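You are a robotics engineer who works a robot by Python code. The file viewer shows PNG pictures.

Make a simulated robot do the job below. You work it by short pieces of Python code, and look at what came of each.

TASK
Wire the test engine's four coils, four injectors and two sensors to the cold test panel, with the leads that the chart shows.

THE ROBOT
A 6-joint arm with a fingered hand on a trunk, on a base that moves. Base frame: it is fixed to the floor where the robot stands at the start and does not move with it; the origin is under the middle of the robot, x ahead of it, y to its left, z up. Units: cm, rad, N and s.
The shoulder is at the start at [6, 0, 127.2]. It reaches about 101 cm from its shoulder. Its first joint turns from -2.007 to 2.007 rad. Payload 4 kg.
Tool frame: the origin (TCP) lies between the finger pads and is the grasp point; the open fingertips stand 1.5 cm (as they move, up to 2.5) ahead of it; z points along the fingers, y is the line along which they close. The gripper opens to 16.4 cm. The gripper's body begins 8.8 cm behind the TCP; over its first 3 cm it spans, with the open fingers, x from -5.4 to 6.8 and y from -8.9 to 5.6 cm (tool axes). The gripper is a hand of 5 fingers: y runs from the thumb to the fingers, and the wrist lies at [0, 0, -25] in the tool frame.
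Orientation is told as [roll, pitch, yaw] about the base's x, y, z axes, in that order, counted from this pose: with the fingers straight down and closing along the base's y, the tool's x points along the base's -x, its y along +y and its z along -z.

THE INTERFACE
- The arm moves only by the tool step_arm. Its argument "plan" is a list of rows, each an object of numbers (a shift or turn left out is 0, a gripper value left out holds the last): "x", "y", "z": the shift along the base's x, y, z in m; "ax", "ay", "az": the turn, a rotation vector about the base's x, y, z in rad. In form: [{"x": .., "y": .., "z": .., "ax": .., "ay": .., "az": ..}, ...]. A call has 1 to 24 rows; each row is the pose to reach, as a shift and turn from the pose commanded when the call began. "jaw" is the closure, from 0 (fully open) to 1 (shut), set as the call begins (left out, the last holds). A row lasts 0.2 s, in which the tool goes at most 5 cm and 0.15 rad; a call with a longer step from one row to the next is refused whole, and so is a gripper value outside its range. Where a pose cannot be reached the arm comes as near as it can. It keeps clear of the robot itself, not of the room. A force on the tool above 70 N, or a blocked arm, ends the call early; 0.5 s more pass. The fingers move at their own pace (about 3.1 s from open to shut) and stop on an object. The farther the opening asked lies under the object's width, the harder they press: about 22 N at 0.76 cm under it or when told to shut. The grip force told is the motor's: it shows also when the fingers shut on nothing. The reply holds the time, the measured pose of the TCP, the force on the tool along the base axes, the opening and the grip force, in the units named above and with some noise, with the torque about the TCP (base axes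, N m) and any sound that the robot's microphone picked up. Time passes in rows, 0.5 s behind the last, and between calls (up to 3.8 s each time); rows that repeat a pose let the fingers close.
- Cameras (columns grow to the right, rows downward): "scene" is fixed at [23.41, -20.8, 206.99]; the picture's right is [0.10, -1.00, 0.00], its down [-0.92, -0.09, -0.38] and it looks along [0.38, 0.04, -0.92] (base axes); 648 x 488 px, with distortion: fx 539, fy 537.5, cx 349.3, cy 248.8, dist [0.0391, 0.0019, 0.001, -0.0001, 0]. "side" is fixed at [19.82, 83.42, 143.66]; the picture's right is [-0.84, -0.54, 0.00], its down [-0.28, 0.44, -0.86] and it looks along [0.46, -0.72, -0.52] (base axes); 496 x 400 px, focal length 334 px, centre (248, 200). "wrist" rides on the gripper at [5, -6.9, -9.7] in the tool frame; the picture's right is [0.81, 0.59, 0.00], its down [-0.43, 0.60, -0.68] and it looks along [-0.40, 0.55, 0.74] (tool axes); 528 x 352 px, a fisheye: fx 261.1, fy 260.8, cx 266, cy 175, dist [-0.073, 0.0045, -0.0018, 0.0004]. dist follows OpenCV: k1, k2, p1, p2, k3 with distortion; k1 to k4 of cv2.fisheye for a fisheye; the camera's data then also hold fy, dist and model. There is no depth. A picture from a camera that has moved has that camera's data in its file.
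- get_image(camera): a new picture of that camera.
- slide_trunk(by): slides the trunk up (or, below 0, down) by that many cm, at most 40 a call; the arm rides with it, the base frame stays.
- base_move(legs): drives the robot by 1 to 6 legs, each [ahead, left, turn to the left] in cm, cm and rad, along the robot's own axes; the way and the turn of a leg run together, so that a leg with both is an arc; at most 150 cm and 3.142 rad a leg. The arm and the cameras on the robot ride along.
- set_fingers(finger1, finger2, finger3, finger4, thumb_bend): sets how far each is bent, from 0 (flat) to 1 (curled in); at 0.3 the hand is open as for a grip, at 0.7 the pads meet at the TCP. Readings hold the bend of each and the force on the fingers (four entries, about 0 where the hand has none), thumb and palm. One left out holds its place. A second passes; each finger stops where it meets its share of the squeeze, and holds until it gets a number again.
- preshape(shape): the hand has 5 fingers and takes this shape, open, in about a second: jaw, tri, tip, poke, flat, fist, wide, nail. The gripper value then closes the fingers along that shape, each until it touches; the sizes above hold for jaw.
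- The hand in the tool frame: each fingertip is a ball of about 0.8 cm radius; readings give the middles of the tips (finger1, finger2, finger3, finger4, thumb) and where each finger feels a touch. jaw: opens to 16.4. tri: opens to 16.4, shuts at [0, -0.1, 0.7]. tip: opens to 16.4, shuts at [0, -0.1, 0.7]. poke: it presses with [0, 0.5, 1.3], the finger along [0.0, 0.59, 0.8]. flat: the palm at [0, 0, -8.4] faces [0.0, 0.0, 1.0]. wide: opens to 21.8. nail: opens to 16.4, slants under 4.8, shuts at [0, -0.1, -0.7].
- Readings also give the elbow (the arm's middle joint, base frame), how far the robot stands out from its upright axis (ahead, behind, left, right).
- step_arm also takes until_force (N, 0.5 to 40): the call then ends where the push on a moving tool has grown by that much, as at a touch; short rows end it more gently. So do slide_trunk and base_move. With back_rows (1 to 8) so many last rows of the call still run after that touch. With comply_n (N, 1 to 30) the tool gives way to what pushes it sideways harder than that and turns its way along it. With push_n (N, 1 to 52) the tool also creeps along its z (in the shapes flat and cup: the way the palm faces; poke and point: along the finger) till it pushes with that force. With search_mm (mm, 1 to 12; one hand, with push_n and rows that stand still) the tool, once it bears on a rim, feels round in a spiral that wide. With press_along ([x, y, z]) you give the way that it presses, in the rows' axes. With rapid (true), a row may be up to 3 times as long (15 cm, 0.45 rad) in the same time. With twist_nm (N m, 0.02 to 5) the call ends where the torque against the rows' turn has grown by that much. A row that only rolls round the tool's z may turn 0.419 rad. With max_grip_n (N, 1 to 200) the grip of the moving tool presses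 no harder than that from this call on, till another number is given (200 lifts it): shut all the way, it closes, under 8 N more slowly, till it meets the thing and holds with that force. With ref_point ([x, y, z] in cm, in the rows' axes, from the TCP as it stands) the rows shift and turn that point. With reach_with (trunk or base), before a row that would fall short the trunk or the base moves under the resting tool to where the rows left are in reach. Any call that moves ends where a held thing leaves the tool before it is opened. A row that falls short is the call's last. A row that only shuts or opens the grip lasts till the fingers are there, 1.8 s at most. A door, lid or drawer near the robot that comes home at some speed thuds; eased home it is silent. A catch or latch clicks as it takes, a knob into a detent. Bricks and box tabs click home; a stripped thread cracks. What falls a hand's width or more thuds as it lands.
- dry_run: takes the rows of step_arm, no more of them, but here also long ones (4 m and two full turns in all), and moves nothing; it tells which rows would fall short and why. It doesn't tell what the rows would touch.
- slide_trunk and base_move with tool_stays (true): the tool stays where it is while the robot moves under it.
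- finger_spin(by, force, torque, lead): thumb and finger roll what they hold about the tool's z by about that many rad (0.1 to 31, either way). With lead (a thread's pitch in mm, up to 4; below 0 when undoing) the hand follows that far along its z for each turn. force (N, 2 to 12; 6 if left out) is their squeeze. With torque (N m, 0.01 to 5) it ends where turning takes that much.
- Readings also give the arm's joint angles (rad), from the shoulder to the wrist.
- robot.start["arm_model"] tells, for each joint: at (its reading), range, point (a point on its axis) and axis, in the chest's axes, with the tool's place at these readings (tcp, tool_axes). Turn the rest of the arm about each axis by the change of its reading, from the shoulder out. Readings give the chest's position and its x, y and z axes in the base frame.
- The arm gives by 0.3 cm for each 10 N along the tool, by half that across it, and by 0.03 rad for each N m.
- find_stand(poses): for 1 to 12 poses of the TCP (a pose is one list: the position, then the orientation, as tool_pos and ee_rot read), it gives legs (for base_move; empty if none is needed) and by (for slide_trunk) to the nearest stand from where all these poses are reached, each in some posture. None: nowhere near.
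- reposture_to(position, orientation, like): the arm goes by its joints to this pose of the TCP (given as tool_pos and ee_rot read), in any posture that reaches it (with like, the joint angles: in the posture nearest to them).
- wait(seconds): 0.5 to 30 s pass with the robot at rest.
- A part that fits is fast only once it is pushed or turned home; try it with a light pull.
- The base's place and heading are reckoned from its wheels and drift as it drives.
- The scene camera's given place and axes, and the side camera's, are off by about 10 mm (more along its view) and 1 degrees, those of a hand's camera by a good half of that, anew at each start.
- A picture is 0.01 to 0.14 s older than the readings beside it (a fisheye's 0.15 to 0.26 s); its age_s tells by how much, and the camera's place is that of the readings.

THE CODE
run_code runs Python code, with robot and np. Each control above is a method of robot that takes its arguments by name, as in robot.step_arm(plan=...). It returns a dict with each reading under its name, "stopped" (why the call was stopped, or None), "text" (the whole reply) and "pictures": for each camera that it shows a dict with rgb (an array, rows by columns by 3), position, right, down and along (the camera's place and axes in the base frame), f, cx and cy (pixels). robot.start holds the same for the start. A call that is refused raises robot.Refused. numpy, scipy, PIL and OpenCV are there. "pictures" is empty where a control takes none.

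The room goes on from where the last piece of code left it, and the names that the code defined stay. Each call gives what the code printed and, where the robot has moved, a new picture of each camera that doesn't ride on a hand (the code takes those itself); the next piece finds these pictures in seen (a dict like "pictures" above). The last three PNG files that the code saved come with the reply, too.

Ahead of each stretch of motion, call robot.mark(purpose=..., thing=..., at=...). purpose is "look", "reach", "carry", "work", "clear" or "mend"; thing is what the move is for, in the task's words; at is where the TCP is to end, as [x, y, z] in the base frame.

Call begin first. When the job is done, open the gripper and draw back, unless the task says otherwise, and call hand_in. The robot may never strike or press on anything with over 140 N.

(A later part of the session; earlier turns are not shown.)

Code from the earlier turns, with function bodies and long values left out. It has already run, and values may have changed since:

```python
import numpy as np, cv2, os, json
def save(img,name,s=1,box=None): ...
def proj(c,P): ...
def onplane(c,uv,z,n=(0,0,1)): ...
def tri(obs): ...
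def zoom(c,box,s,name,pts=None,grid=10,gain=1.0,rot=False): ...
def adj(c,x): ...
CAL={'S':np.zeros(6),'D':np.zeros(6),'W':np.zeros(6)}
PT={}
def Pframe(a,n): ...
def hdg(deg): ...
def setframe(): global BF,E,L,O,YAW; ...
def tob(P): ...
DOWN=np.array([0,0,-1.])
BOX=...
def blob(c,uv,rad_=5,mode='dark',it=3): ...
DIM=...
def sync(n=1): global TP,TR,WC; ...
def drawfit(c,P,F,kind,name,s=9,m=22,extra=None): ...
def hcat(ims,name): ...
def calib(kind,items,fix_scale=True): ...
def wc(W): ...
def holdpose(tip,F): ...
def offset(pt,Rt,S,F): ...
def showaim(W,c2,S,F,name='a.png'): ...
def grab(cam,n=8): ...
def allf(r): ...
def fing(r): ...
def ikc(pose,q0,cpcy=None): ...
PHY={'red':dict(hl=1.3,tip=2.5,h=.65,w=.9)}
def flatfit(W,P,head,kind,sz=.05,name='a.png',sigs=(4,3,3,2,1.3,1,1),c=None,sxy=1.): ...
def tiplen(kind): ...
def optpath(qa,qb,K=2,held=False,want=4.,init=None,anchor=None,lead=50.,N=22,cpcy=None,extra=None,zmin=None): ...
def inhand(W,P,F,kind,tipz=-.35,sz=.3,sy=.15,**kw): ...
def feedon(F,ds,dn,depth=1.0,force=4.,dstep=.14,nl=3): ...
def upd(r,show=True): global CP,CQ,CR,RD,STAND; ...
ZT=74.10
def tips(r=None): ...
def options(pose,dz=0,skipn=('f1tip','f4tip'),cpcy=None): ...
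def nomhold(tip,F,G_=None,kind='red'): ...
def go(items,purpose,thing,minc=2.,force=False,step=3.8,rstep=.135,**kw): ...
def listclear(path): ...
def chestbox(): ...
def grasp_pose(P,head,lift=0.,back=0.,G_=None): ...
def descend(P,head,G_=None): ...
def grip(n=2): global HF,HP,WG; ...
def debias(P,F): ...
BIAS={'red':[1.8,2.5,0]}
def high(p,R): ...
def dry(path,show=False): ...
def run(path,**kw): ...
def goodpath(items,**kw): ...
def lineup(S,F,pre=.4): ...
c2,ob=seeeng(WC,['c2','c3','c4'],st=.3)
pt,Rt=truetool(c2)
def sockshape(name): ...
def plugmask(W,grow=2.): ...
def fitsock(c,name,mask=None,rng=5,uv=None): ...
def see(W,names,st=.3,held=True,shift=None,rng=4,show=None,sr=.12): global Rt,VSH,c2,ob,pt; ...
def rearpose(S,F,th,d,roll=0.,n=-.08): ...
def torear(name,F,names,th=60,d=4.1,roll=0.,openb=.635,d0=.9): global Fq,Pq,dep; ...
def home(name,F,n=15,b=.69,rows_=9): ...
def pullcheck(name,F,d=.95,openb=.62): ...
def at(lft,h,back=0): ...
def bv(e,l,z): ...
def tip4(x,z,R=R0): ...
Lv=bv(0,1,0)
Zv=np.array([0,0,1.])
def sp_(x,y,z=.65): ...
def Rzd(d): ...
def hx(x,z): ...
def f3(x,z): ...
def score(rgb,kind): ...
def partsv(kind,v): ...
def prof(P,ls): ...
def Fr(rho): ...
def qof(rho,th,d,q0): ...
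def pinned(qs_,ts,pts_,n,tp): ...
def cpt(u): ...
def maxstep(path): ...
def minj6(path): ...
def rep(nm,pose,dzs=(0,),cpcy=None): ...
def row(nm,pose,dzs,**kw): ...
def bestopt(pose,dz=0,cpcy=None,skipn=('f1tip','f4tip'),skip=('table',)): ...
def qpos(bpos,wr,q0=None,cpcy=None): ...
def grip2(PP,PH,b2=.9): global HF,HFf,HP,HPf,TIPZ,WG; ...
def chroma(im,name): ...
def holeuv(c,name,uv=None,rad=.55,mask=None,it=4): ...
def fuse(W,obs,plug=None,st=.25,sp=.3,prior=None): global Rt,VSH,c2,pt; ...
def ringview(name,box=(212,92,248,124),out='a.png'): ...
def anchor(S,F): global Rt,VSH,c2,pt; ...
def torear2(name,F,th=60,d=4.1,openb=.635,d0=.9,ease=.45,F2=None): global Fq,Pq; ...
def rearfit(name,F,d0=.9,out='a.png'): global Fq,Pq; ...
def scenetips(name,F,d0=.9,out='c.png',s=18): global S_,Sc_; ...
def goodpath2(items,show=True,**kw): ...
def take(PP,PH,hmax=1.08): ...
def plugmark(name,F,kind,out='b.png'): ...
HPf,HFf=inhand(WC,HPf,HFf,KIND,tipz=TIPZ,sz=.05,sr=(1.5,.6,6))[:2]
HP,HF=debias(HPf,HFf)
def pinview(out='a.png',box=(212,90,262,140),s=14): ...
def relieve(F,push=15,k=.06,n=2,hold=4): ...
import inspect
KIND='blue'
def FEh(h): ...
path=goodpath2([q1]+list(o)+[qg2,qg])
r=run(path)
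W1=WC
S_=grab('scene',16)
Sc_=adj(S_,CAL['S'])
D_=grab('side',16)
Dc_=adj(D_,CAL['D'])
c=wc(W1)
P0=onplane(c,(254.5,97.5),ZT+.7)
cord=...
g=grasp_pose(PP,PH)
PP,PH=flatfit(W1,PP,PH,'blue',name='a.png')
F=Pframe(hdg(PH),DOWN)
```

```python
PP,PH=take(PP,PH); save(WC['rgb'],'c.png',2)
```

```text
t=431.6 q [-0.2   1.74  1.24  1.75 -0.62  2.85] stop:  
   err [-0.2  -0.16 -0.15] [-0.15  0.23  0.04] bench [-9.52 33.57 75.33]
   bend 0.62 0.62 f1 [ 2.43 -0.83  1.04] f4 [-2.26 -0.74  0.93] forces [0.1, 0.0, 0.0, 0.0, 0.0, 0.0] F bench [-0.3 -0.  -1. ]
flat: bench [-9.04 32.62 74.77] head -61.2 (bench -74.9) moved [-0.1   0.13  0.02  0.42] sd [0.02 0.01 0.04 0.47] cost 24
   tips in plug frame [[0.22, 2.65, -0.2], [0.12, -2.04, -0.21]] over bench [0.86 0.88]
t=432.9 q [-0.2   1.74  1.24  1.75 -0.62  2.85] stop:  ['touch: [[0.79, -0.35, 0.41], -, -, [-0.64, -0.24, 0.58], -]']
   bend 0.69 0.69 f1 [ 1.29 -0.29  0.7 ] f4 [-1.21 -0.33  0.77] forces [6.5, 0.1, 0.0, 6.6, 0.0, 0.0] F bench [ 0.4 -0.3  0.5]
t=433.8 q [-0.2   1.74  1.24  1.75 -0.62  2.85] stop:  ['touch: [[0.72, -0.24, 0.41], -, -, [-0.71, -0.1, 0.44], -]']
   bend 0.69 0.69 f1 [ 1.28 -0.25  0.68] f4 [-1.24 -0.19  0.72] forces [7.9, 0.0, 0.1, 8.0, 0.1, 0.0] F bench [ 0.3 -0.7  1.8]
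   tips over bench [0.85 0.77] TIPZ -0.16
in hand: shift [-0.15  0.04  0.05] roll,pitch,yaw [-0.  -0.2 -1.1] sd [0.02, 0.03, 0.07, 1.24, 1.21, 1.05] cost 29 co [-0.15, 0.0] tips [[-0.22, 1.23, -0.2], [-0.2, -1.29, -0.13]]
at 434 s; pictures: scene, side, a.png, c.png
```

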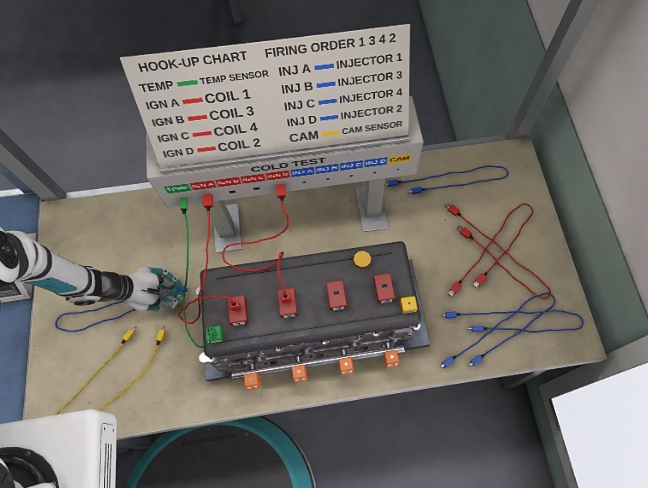

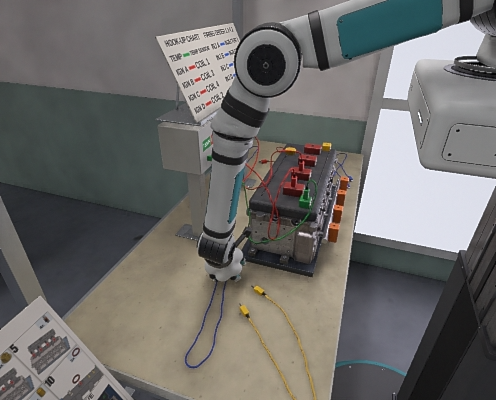

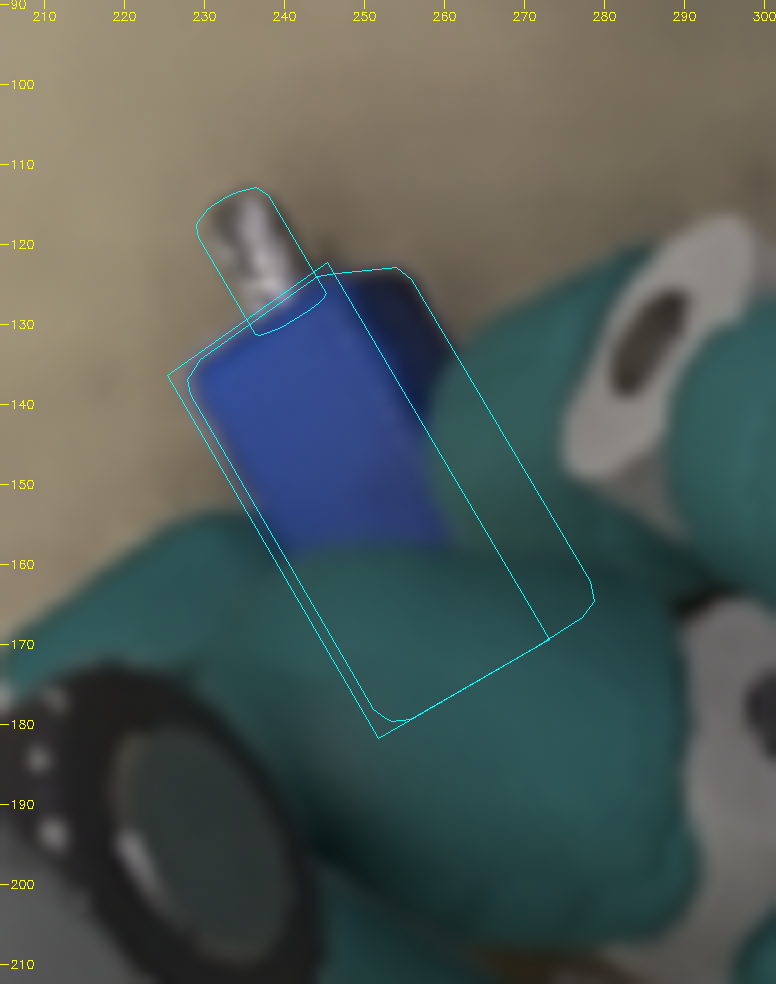

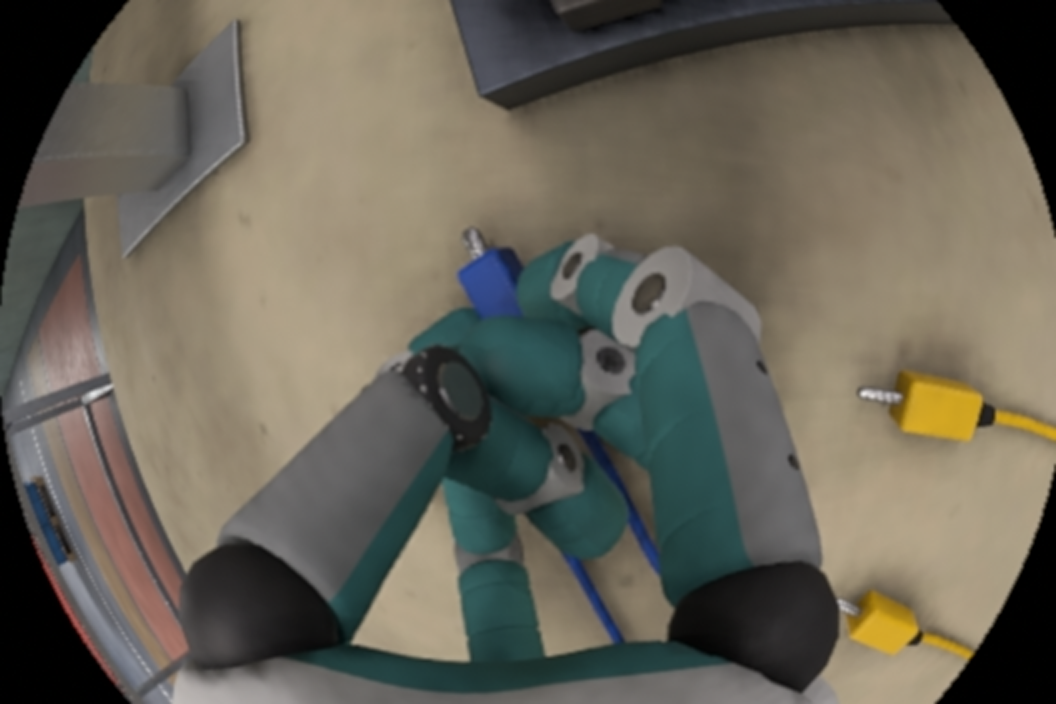

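```python
for h in (0,5,10,15):
    F=FEh(h); print(h,[(o[0],o[1],o[2]) for o in bestopt(holdpose(PT['i1']+Zv*.5,F),0,skip=('table','i1'))],'\n    rear',[(o[0],o[1],o[2]) for o in bestopt(rearpose(PT['i1'],F,60,3.0),0,skip=('table','i1'))])
print(BOX['chest'],BOX['i1'],BOX['rail'],BOX['engine'],BOX['elugs'])
```

```text
0 [(0.35, [1.61, 1.53, 1.99, -1.36, -0.99, -0.44], (4.9, 'rail', 'f4dip')), (0.3, [1.61, 1.53, 1.99, 1.78, 0.99, 2.7], (4.9, 'rail', 'f4dip'))] 
    rear [(0.38, [1.26, 1.31, 2.19, 2.32, 0.71, 2.61], (2.9, 'engine', 'f2pip')), (0.38, [1.26, 1.31, 2.19, -0.82, -0.71, -0.53], (2.9, 'engine', 'f2pip'))]
5 [(0.36, [1.6, 1.52, 1.96, -1.46, -0.95, -0.39], (4.7, 'rail', 'f4dip')), (0.25, [1.6, 1.52, 1.96, 1.68, 0.95, 2.75], (4.7, 'rail', 'f4dip'))] 
    rear [(0.4, [1.27, 1.3, 2.17, -0.92, -0.66, -0.53], (2.7, 'engine', 'f3pip')), (0.39, [1.27, 1.3, 2.17, 2.22, 0.66, 2.61], (2.7, 'engine', 'f3pip'))]
10 [(0.37, [1.59, 1.51, 1.92, -1.56, -0.93, -0.33], (4.5, 'rail', 'f4dip')), (0.19, [1.59, 1.51, 1.92, 1.58, 0.93, 2.81], (4.5, 'rail', 'f4dip'))] 
    rear [(0.42, [1.28, 1.29, 2.15, -1.02, -0.62, -0.52], (2.5, 'engine', 'f3pip')), (0.38, [1.28, 1.29, 2.15, 2.12, 0.62, 2.62], (2.5, 'engine', 'f3pip'))]
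15 [(0.38, [1.57, 1.5, 1.89, -1.67, -0.91, -0.28], (4.4, 'rail', 'f4dip')), (0.14, [1.57, 1.5, 1.89, 1.47, 0.91, 2.86], (4.4, 'rail', 'f4dip'))] 
    rear [(0.44, [1.28, 1.28, 2.12, -1.12, -0.59, -0.49], (2.3, 'engine', 'f3pip')), (0.36, [1.28, 1.28, 2.12, 2.02, 0.59, 2.65], (2.3, 'engine', 'f3pip'))]
([np.float64(-82.53519192524921), np.float64(23.86978420140558), np.float64(124.91999999999999)], [np.float64(-49.53519192524921), np.float64(53.86978420140558), np.float64(132.92)]) ([np.float64(-37.98101658127341), np.float64(13.821973650448681), 79], [np.float64(-34.98101658127341), np.float64(16.821973650448683), np.float64(85.41544479697343)]) ([-35, -20, 74.35], [-31, 20, 84]) ([-31.5, -23.4, 74.35], [-12, 23.4, np.float64(93.9097773119966)]) ([-31.5, -25, 74.35], [-11.5, 25, 91])
at 434 s; pictures: none, as the robot has not moved
```

```python
BOX['loop1']=([-26,22,83],[-14,30,96])
FI=FEh(3); S=PT['i1']
q1=ikc((TP+Zv*5+Lv*4-E*1,TR),CQ)
qg=ikc(holdpose(S+Zv*1.6,FI),[1.6,1.52,1.96,1.7,.96,2.73]); qg2=ikc(holdpose(S+Zv*4.5-E*2.5+Lv*1.,FI),qg)
print(q1,qg2,qg)
w1=qpos([-24,40,88],[1.76,-.15,2.82],q1); w2=qpos([-40,30,93],[1.74,.5,2.77],qg2); print(w1,w2)
o=optpath(q1,qg2,2,True,4.,init=[w1,w2]); print(o)
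path=goodpath2([q1]+list(o)+[qg2,qg]); listclear(path)
```

```text
[-0.29  1.59  1.42  1.79 -0.63  2.91] [1.71 1.42 2.1  1.64 0.93 2.7 ] [1.6  1.49 2.   1.72 0.97 2.73]
[-0.15  1.23  2.    1.76 -0.15  2.82] [1.17 1.25 2.31 1.74 0.5  2.77]
   opt cost 9.2, 6 s
[array([-0.17,  1.25,  2.07,  1.88, -0.13,  2.9 ]), array([0.95, 1.26, 2.3 , 1.8 , 0.4 , 2.71])]
rows 24 margin 0.04 dq 0.19 q end [1.6  1.49 2.   1.72 0.97 2.73] min clear [(1.7, 'table', 'f1tip', 0), (2.8, 'i1', 'f4tip', 23)] end (2.8, 'i1', 'f4tip', 23)
   way [[-10, 35, 77], [-14, 37, 83], [-22, 38, 86], [-30, 40, 88], [-36, 39, 88], [-40, 37, 89], [-41, 35, 90], [-41, 33, 91], [-40, 30, 92], [-39, 26, 93], [-39, 21, 94], [-38, 16, 91]] min|j6| 0.037 dry True
0 [-10.  35.  77.] [-0.23  1.69  1.3   1.75 -0.63  2.88] [(1.7, 'table', 'f1tip'), (2.0, 'loop1', 'cam')]
2 [-14.  37.  83.] [-0.28  1.49  1.58  1.81 -0.58  2.92] [(3.6, 'loop1', 'cam'), (6.1, 'loopG', 'cam')]
4 [-22.  38.  86.] [-0.24  1.34  1.86  1.85 -0.37  2.91] [(3.5, 'loop1', 'cam'), (5.6, 'loopG2', 'cam')]
6 [-30.  40.  88.] [-0.17  1.25  2.07  1.86 -0.14  2.92] [(5.1, 'loopG2', 'cam'), (6.3, 'loop1', 'kn')]
8 [-36.  39.  88.] [0.06 1.25 2.18 1.95 0.04 2.77] [(6.2, 'loopG2', 'kn'), (6.3, 'loop1', 'kn')]
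10 [-40.  37.  89.] [0.35 1.26 2.24 1.87 0.15 2.77] [(4.2, 'loopG2', 'flange'), (7.0, 'loop1', 'kn')]
12 [-41.  35.  90.] [0.63 1.26 2.28 1.84 0.25 2.73] [(5.0, 'loopG2', 'lobe'), (7.2, 'engine', 'kn')]
14 [-41.  33.  91.] [0.9  1.26 2.3  1.81 0.37 2.71] [(5.5, 'chest', 'fore'), (5.5, 'loopG2', 'kn')]
16 [-40.  30.  92.] [1.13 1.27 2.3  1.78 0.5  2.71] [(4.4, 'chest', 'fore'), (4.7, 'loopG2', 'f3pip')]
18 [-39.  26.  93.] [1.36 1.29 2.26 1.73 0.64 2.7 ] [(5.1, 'loopG2', 'f3pip'), (5.6, 'elugs', 'f4tip')]
20 [-39.  21.  94.] [1.58 1.34 2.2  1.68 0.79 2.7 ] [(6.2, 'engine', 'f4tip'), (6.3, 'elugs', 'f4tip')]
22 [-38.  16.  91.] [1.66 1.46 2.04 1.68 0.95 2.72] [(4.1, 'i1', 'f4tip'), (5.4, 'elugs', 'f4tip')]
at 434 s; pictures: scene, side
```

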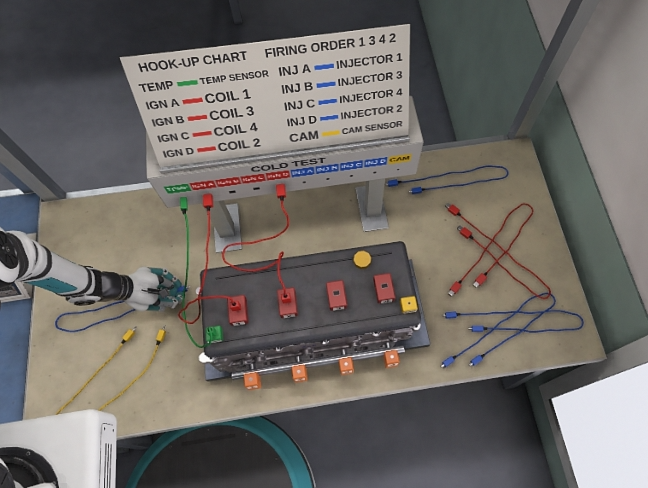

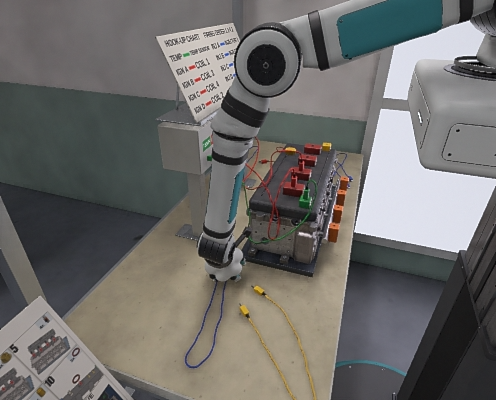

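```python
robot.mark(purpose='carry',thing='blue lead, first plug to injector 1',at=holdpose(S-Zv*.9,FI)[0].round(1).tolist())
r=run(path); fing(r); sync(10)
HPf,HFf=inhand(WC,HPf,HFf,KIND,tipz=TIPZ,sz=.05,sr=(1.5,.6,6))[:2]; HP,HF=debias(HPf,HFf)
save(WC['rgb'],'c.png',2)
S_=grab('scene',16); Sc_=adj(S_,CAL['S']); D_=grab('side',16); Dc_=adj(D_,CAL['D'])
fuse(WC,{},prior=[0,0,0]); offset(pt,Rt,S,FI); showaim(WC,c2,S,FI)
hcat([drawfit(Sc_,pt+Rt@HP,Rt@HF,KIND,None,12,22),drawfit(Dc_,pt+Rt@HP,Rt@HF,KIND,None,12,22)],'b.png')
```

```text
t=439.6 q [1.59 1.5  2.01 1.74 0.98 2.72] stop:  ['touch: [[0.77, -0.12, 0.44], -, -, [-0.68, -0.04, 0.4], -]']
   err [-0.09 -0.07 -0.17] [-0.01 -0.28 -0.42] bench [-37.03  15.14  89.88]
Traceback (most recent call last):
  File "code267", line 2, in <module>
    r=run(path); fing(r); sync(10)
                 ~~~~^^^
  File "code73", line 5, in fing
    t=tips(r); F_=np.array(r.get('mean force',r['wrist_force']))
  File "code117", line 5, in tips
    def tips(r=None): return np.array((r or RD)['fingertips'])[FI]+TIPOFF
                             ~~~~~~~~~~~~~~~~~~~~~~~~~~~~~~~~~^^^^
IndexError: arrays used as indices must be of integer (or boolean) type
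at 440 s; pictures: scene, side
```

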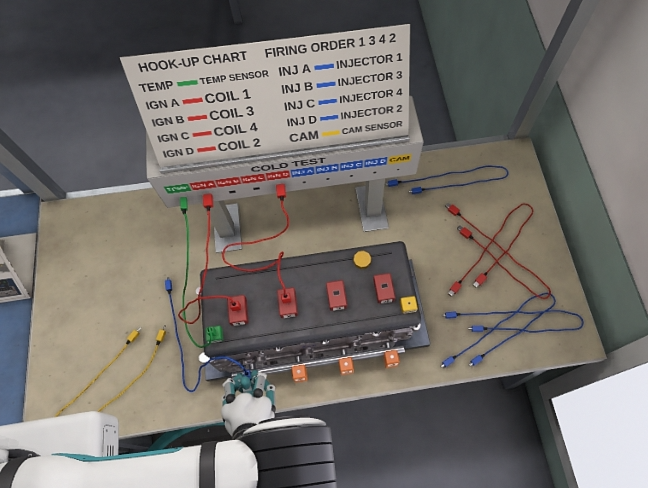

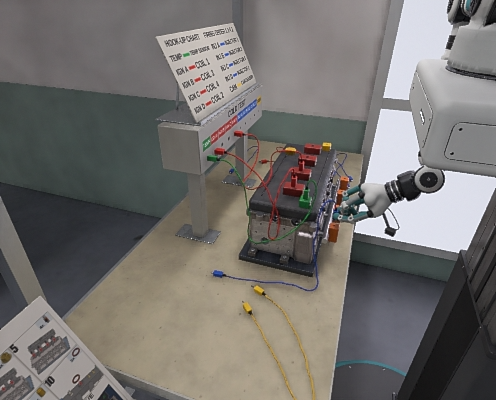

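```python
FJ=FEh(3); FI=[0,3]
fing(RD); sync(10)
HPf,HFf=inhand(WC,HPf,HFf,KIND,tipz=TIPZ,sz=.05,sr=(1.5,.6,6))[:2]; HP,HF=debias(HPf,HFf)
save(WC['rgb'],'c.png',2)
S_=grab('scene',16); Sc_=adj(S_,CAL['S']); D_=grab('side',16); Dc_=adj(D_,CAL['D'])
fuse(WC,{},prior=[0,0,0]); offset(pt,Rt,S,FJ); showaim(WC,c2,S,FJ)
hcat([drawfit(Sc_,pt+Rt@HP,Rt@HF,KIND,None,12,22),drawfit(Dc_,pt+Rt@HP,Rt@HF,KIND,None,12,22)],'b.png')
for k in ('i1','i2','i3','i4','temp','c1'): print(k,proj(c2,PT[k])[0])
```

```text
bend 0.69 0.69 f1 [ 1.31 -0.07  0.74] f4 [-1.23 -0.21  0.76] forces [7.5, 0.0, 0.0, 7.4, 0.1, 0.0] F bench [-0.2  1.2 -0.1]
in hand: shift [-0.2   0.    0.16] roll,pitch,yaw [-1.7 -0.4  1.8] sd [0.01, 0.02, 0.05, 0.92, 0.54, 0.7] cost 50 co [-1.26, 0.0] tips [[-0.22, 1.32, -0.11], [-0.18, -1.22, -0.26]]
   fused view shift [0. 0. 0.] sd [0.25 0.25 0.25] res []
tip from socket (along,side,down) [-1.48  0.01  0.03] angles [-1.3 -0.5  2.8]
i1 [221.95  93.63]
i2 [122.97 180.23]
i3 [ 82.49 224.82]
i4 [ 63.65 248.52]
temp [383.44 181.08]
c1 [334.59 198.13]
at 440 s; pictures: c.png, a.png, b.png
```

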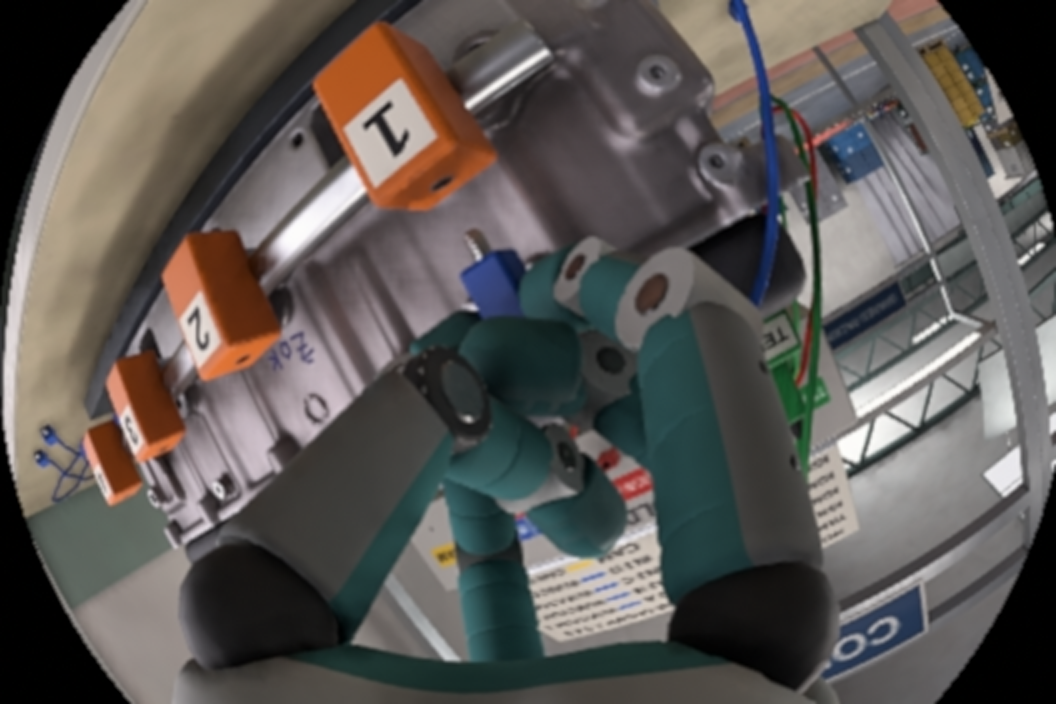

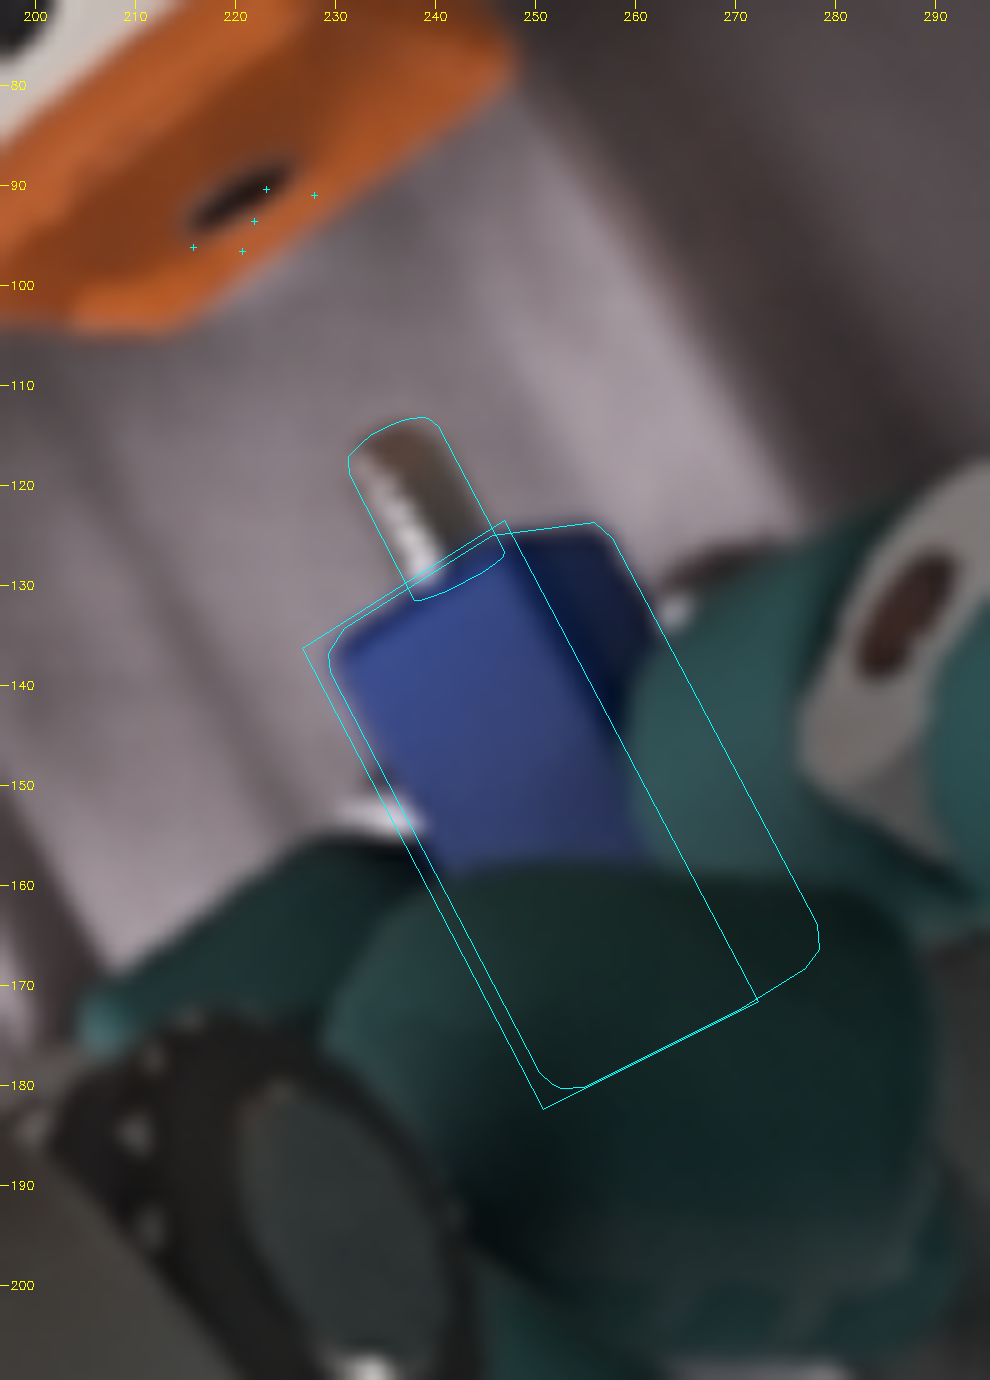

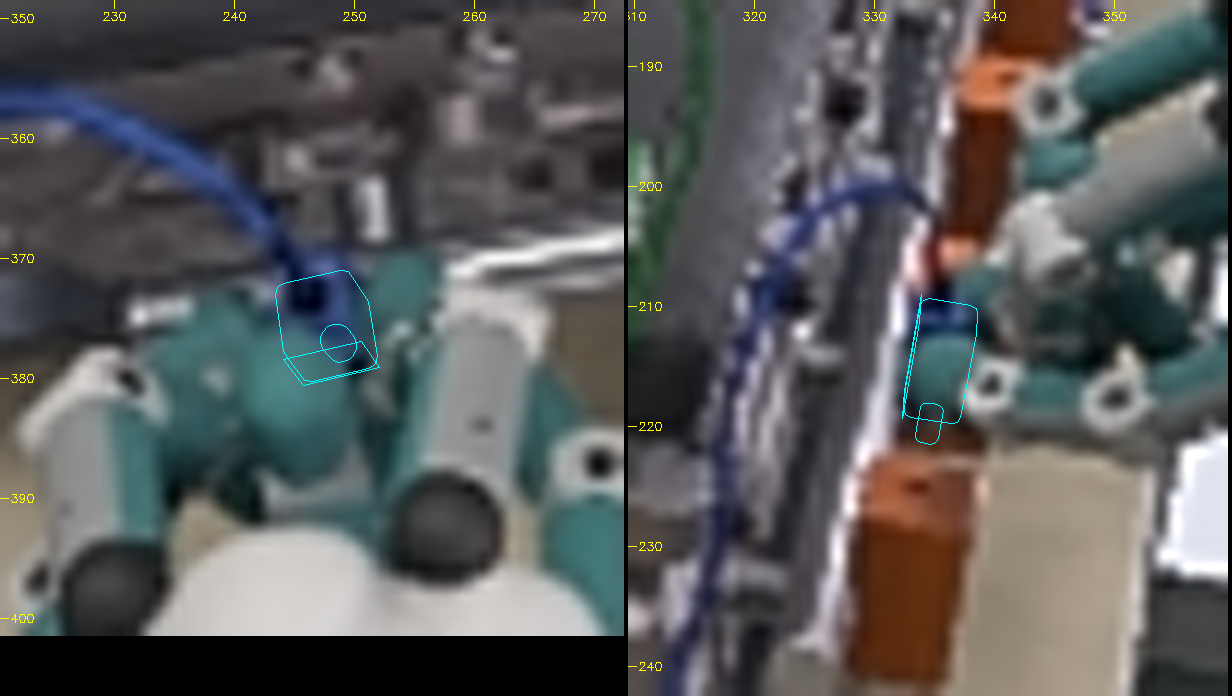

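```python
c=wc(WC)
ob={k:holeuv(c,k,uv) for k,uv in (('i1',(220.5,91.5)),('i2',(122,179.5)))}; print(ob)
ob2={k:blob(c,uv,5,'dark') for k,uv in (('i1',(220.5,91.5)),('i2',(122,179.5)))}; print(ob2)
S_=grab('scene',32); Sc_=adj(S_,CAL['S']); D_=grab('side',32); Dc_=adj(D_,CAL['D'])
zoom(Sc_,(236,362,260,386),32,'a.png',gain=1.6,grid=2)
zoom(Dc_,(324,200,348,232),28,'b.png',gain=1.4,grid=2)
zoom(WC,(60,120,150,240),8,'c.png',pts=np.array(list(ob.values())))
for k in ('i1','i2','i3','i4'): print(k,tob(PT[k]),proj(Sc_,PT[k])[0],proj(Dc_,PT[k])[0])
rear=HP-HF[:,0]*1.37; print('rear',proj(Sc_,pt+Rt@rear)[0],proj(Dc_,pt+Rt@rear)[0])
```

```text
{'i1': array([220.29,  91.12]), 'i2': array([120.82, 178.94])}
{'i1': array([220.78,  91.07]), 'i2': array([121.77, 180.93])}
i1 [-36.33  15.28  85.41] [250.2  378.73] [333.72 225.18]
i2 [-36.32   4.69  85.41] [298.02 371.06] [337.77 206.9 ]
i3 [-36.32  -5.9   85.41] [345.21 363.55] [341.22 191.29]
i4 [-36.32 -16.48  85.41] [391.82 356.23] [344.2  177.82]
rear [246.92 374.57] [336.28 210.58]
at 440 s; pictures: a.png, b.png, c.png
```

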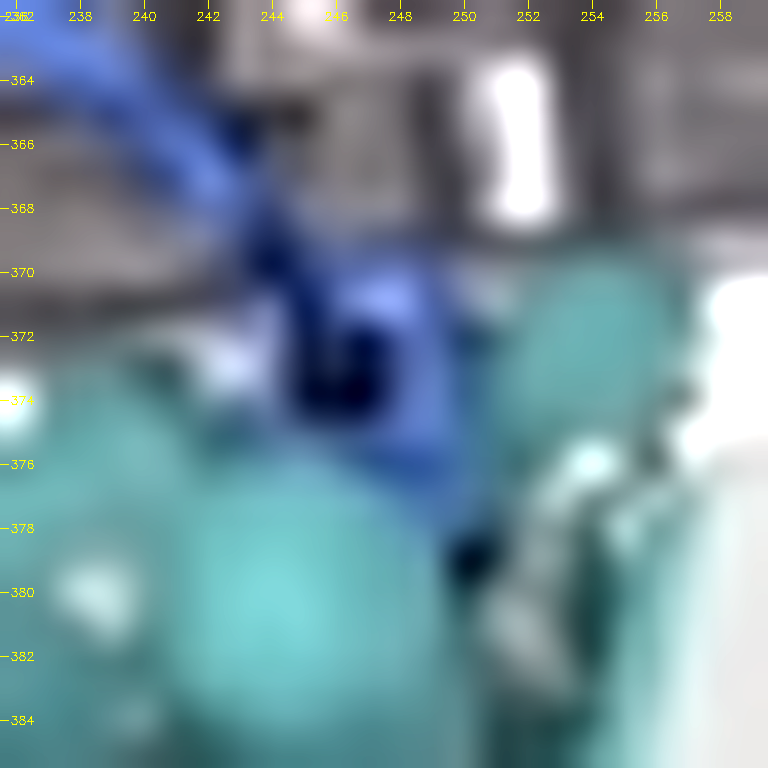

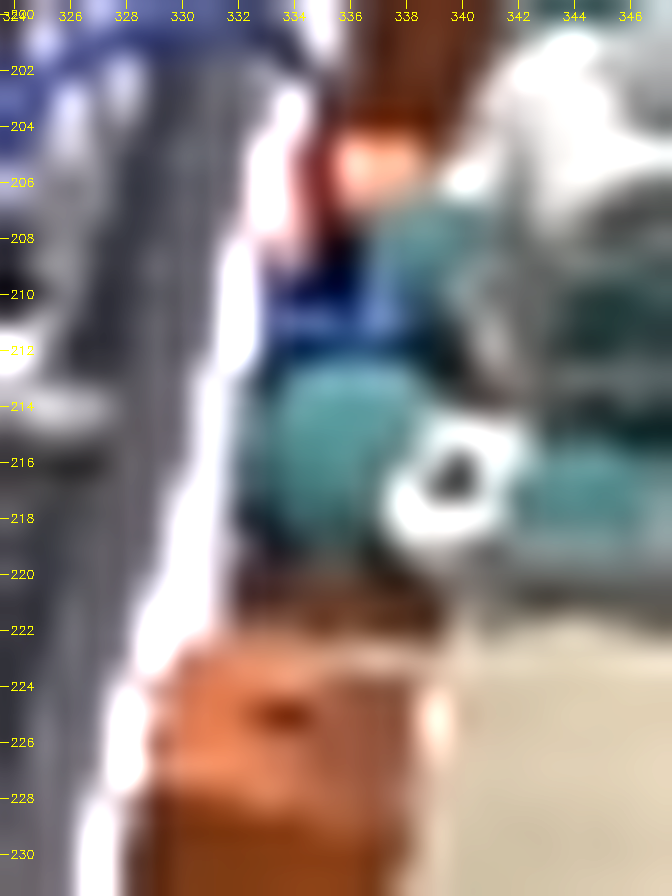

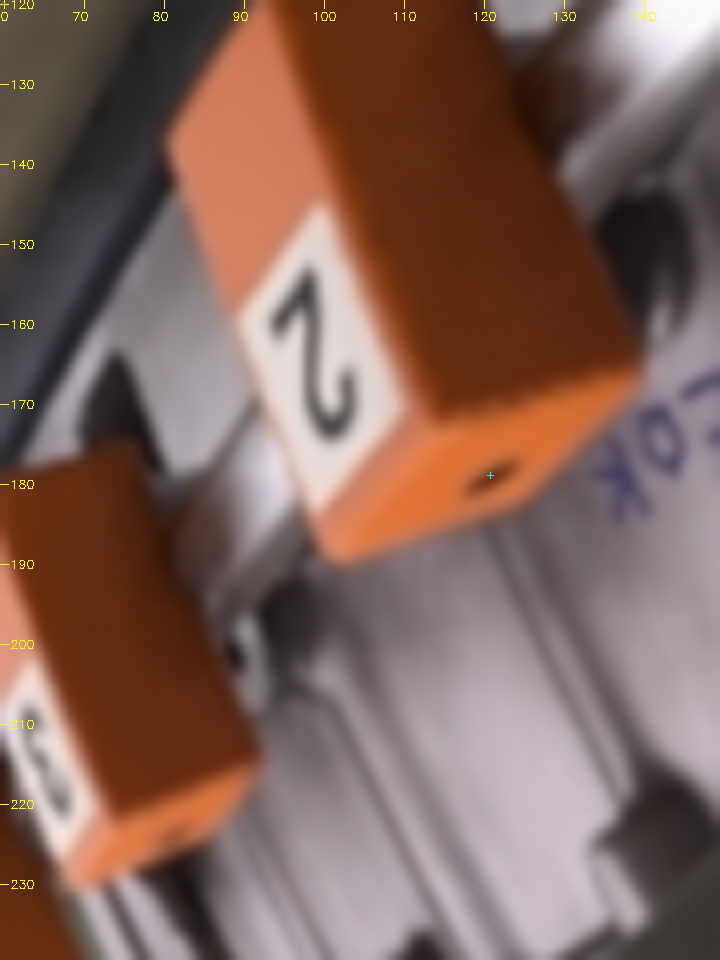

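```python
ob={'i1':np.array([220.55,91.15]),'i2':np.array([120.9,179.1])}
fuse(WC,ob,prior=[0,0,0],st=.4); offset(pt,Rt,S,FJ)
fuse(WC,dict(ob,i3=np.array([81.3,223.7])),prior=[0,0,0],st=.4); offset(pt,Rt,S,FJ)
fuse(WC,{},plug=[(Sc_,rear,np.array([246.4,373.0])),(Dc_,rear,np.array([335.4,210.3]))],prior=[0,0,0],st=.4); offset(pt,Rt,S,FJ)
fuse(WC,ob,plug=[(Sc_,rear,np.array([246.4,373.0])),(Dc_,rear,np.array([335.4,210.3]))],prior=[0,0,0],st=.4); offset(pt,Rt,S,FJ)
```

```text
fused view shift [ 0.21 -0.08  0.1 ] sd [0.05 0.03 0.02] res [-0.3 -0.3  0.5  0.4]
tip from socket (along,side,down) [-1.58 -0.08  0.24] angles [-1.3 -0.5  2.8]
   fused view shift [ 0.15 -0.05  0.12] sd [0.04 0.03 0.02] res [-0.6 -0.2  1.2 -0.5 -0.5  1.2]
tip from socket (along,side,down) [-1.6  -0.05  0.18] angles [-1.3 -0.5  2.8]
   fused view shift [0.3  0.07 0.09] sd [0.05 0.06 0.1 ] res [ 0.1  0.5 -0.5 -0.2]
tip from socket (along,side,down) [-1.57  0.06  0.33] angles [-1.3 -0.5  2.8]
   fused view shift [ 0.22 -0.08  0.1 ] sd [0.03 0.02 0.02] res [-0.7 -0.1  0.   0.7  2.4  1.2  0.6 -0.9]
tip from socket (along,side,down) [-1.58 -0.08  0.25] angles [-1.3 -0.5  2.8]
at 440 s; pictures: none, as the robot has not moved
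```

```python
r=lineup(S,FJ,.45); sync(10)
HPf,HFf=inhand(WC,HPf,HFf,KIND,tipz=TIPZ,sz=.05,sr=(1.5,.6,6))[:2]; HP,HF=debias(HPf,HFf); rear=HP-HF[:,0]*1.37
fuse(WC,{}); c=wc(WC); mk=plugmask(WC)
ob={'i1':holeuv(c2,'i1',mask=mk),'i2':holeuv(c2,'i2')}; print(ob,[proj(c2,PT[k])[0] for k in ob])
fuse(WC,ob,st=.15); offset(pt,Rt,S,FJ); showaim(WC,c2,S,FJ)
S_=grab('scene',32); Sc_=adj(S_,CAL['S']); D_=grab('side',32); Dc_=adj(D_,CAL['D'])
zoom(Sc_,(236,362,260,386),28,'b.png',gain=1.6,grid=2,pts=proj(Sc_,pt+Rt@rear))
zoom(Dc_,(324,204,348,232),24,'c.png',gain=1.4,grid=2,pts=proj(Dc_,pt+Rt@rear))
```

```text
t=440.4 q [1.6  1.53 2.01 1.82 0.99 2.62] stop:  ['touch: [[0.72, -0.09, 0.4], -, -, [-0.78, -0.09, 0.32], -]']
   err [-0.    0.12  0.02] [0.16 0.44 0.02] bench [-37.24  15.49  88.78]
   bend 0.69 0.69 f1 [ 1.31 -0.07  0.74] f4 [-1.23 -0.21  0.76] forces [7.4, 0.1, 0.1, 7.4, 0.0, 0.0] F bench [ 0.1 -0.3 -0.1]
in hand: shift [-0.2 -0.   0.2] roll,pitch,yaw [-1.7 -0.7  1.9] sd [0.01, 0.02, 0.04, 0.87, 0.55, 0.64] cost 58 co [-1.4, 0.0] tips [[-0.22, 1.32, -0.15], [-0.18, -1.21, -0.29]]
   fused view shift [ 0.22 -0.08  0.1 ] sd [0.25 0.25 0.25] res []
{'i1': array([227.19, 107.65]), 'i2': array([125.86, 184.34])} [array([229.46, 109.34]), array([127.72, 186.07])]
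   fused view shift [ 0.28 -0.03  0.25] sd [0.05 0.03 0.02] res [-0.5 -0.8  1.   1.2]
tip from socket (along,side,down) [-0.62  0.18  0.12] angles [0.  0.  0.4]
at 440 s; pictures: scene, side, a.png, b.png, c.png
```

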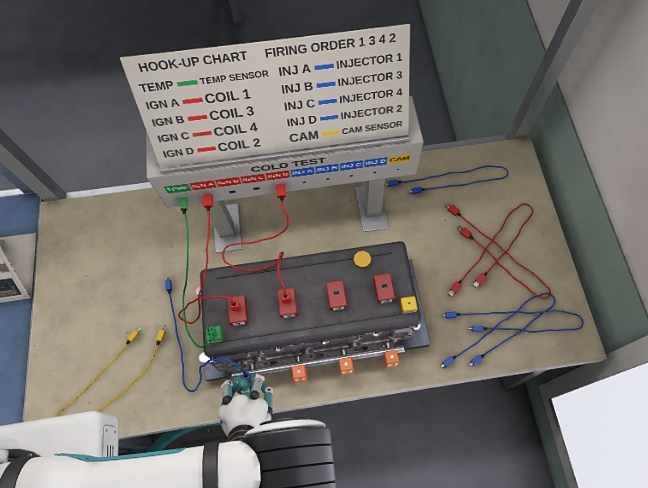

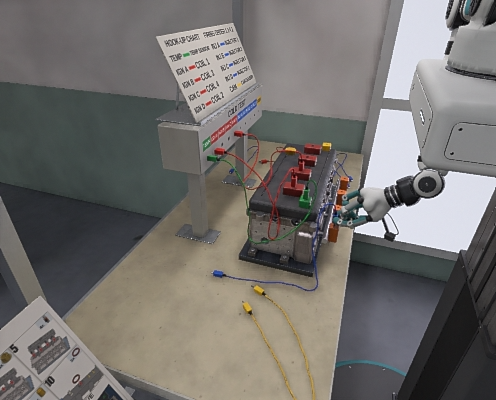

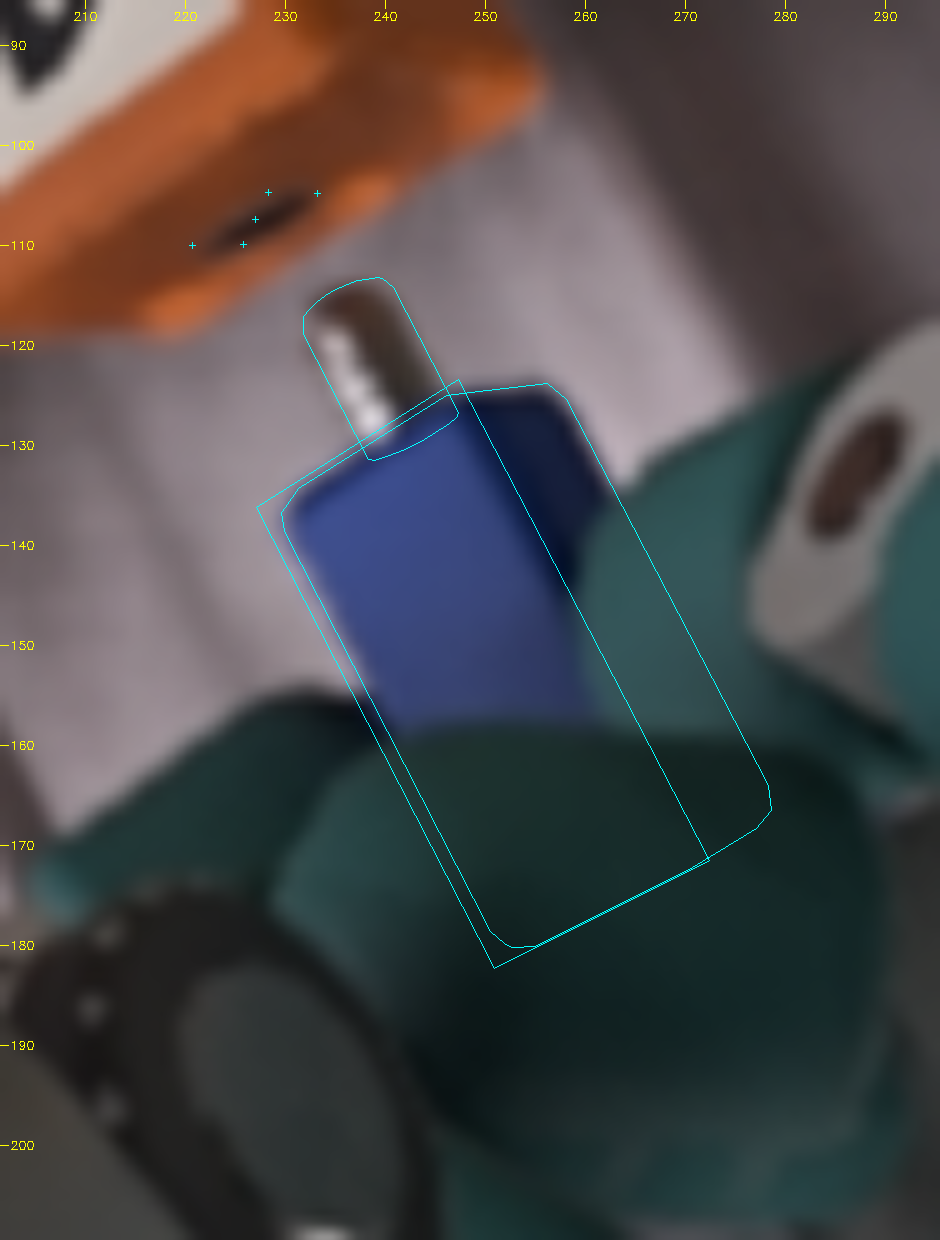

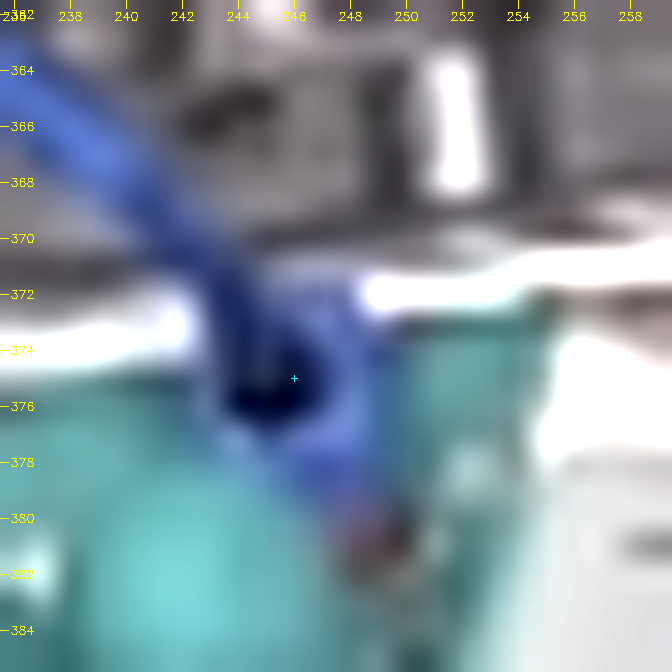

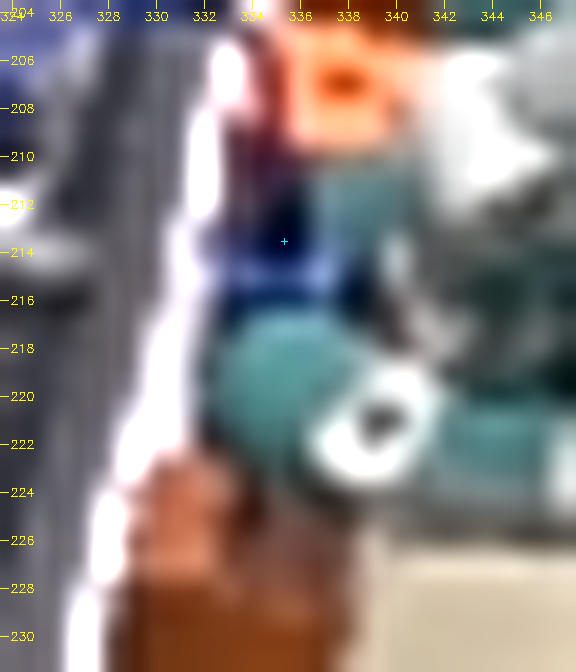

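```python
robot.mark(purpose='work',thing='blue plug into injector 1',at=(TP-Zv*1.4).round(1).tolist())
r=feedon(FJ,-.18,-.14,1.4,3.0); sync(8); pinview(); fuse(WC,{}); ob={'i2':holeuv(c2,'i2')}; fuse(WC,ob,st=.1); offset(pt,Rt,S,FJ)
```

```text
t=442.5 q [1.6  1.55 1.98 1.81 0.99 2.63] stop: stopped in row 8: the force on the tool changed by as much as was asked; th ['touch: [[0.7, -0.14, 0.28], -, -, [-0.68, -0.14, 0.54], -]']
   bend 0.7 0.7 f1 [ 1.23 -0.04  0.57] f4 [-1.21 -0.06  0.72] forces [7.5, 0.0, 0.1, 7.5, 0.0, 0.0] F bench [-0.2 -0.   0.3]
   moved [ 0.76 -0.41 -0.1 ]
   fused view shift [ 0.28 -0.03  0.25] sd [0.25 0.25 0.25] res []
   fused view shift [ 0.68  0.36 -0.18] sd [0.06 0.08 0.03] res [ 0.8 -1.5]
tip from socket (along,side,down) [0.57 0.14 0.44] angles [0.  0.1 0.4]
at 442 s; pictures: scene, side, a.png
```

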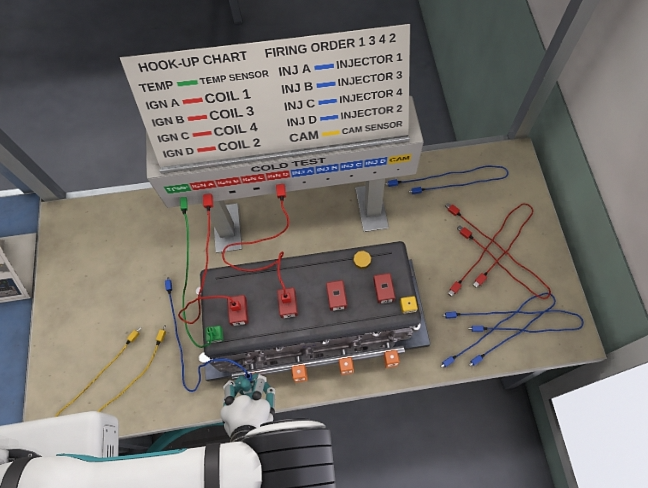

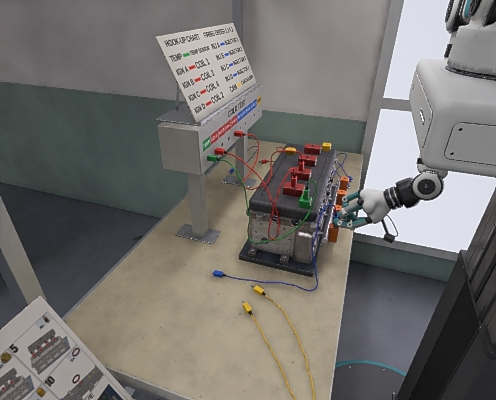

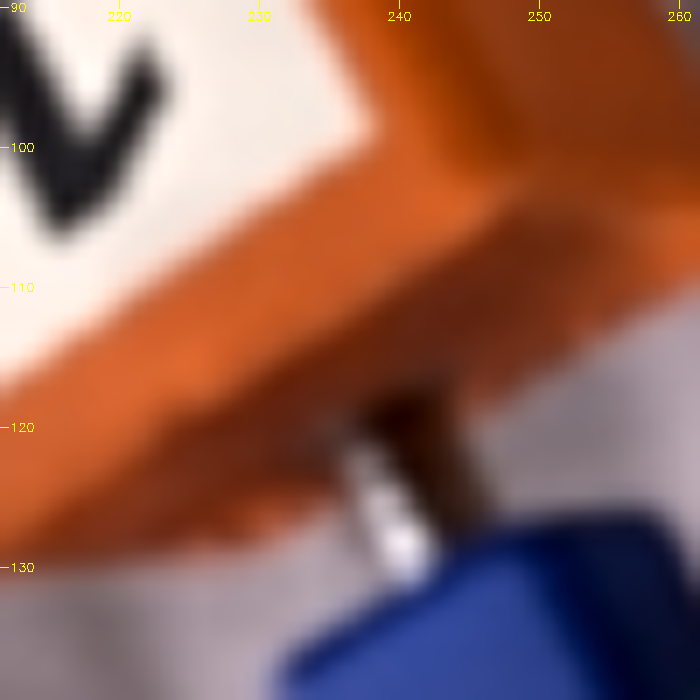

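```python
sync(16)
HPf,HFf=inhand(WC,HPf,HFf,KIND,tipz=TIPZ,sz=.05,sr=(1.5,.6,6))[:2]; HP,HF=debias(HPf,HFf); rear=HP-HF[:,0]*1.37
fuse(WC,{},prior=[.28,-.03,.25]); 
ringview('i1',box=(222,104,258,136),out='a.png')
zoom(WC,(100,150,160,210),12,'b.png',pts=proj(c2,PT['i2']))
S_=grab('scene',32); Sc_=adj(S_,CAL['S']); D_=grab('side',32); Dc_=adj(D_,CAL['D'])
zoom(Sc_,(236,362,260,386),28,'c.png',gain=1.6,grid=2,pts=proj(Sc_,np.array([S+Zv*3.5])))
offset(pt,Rt,S,FJ); print(proj(c2,S))
```

```text
in hand: shift [-0.32  0.02  0.14] roll,pitch,yaw [-2.9 -0.9  3.7] sd [0.01, 0.03, 0.05, 0.84, 0.56, 0.86] cost 45 co [-1.24, 0.0] tips [[-0.18, 1.24, -0.19], [-0.24, -1.21, -0.2]]
   fused view shift [ 0.28 -0.03  0.25] sd [0.25 0.25 0.25] res []
tip from socket (along,side,down) [ 0.02 -0.13 -0.03] angles [-1.2 -0.1  2.2]
[[239.89 115.25]]
at 442 s; pictures: a.png, b.png, c.png
```

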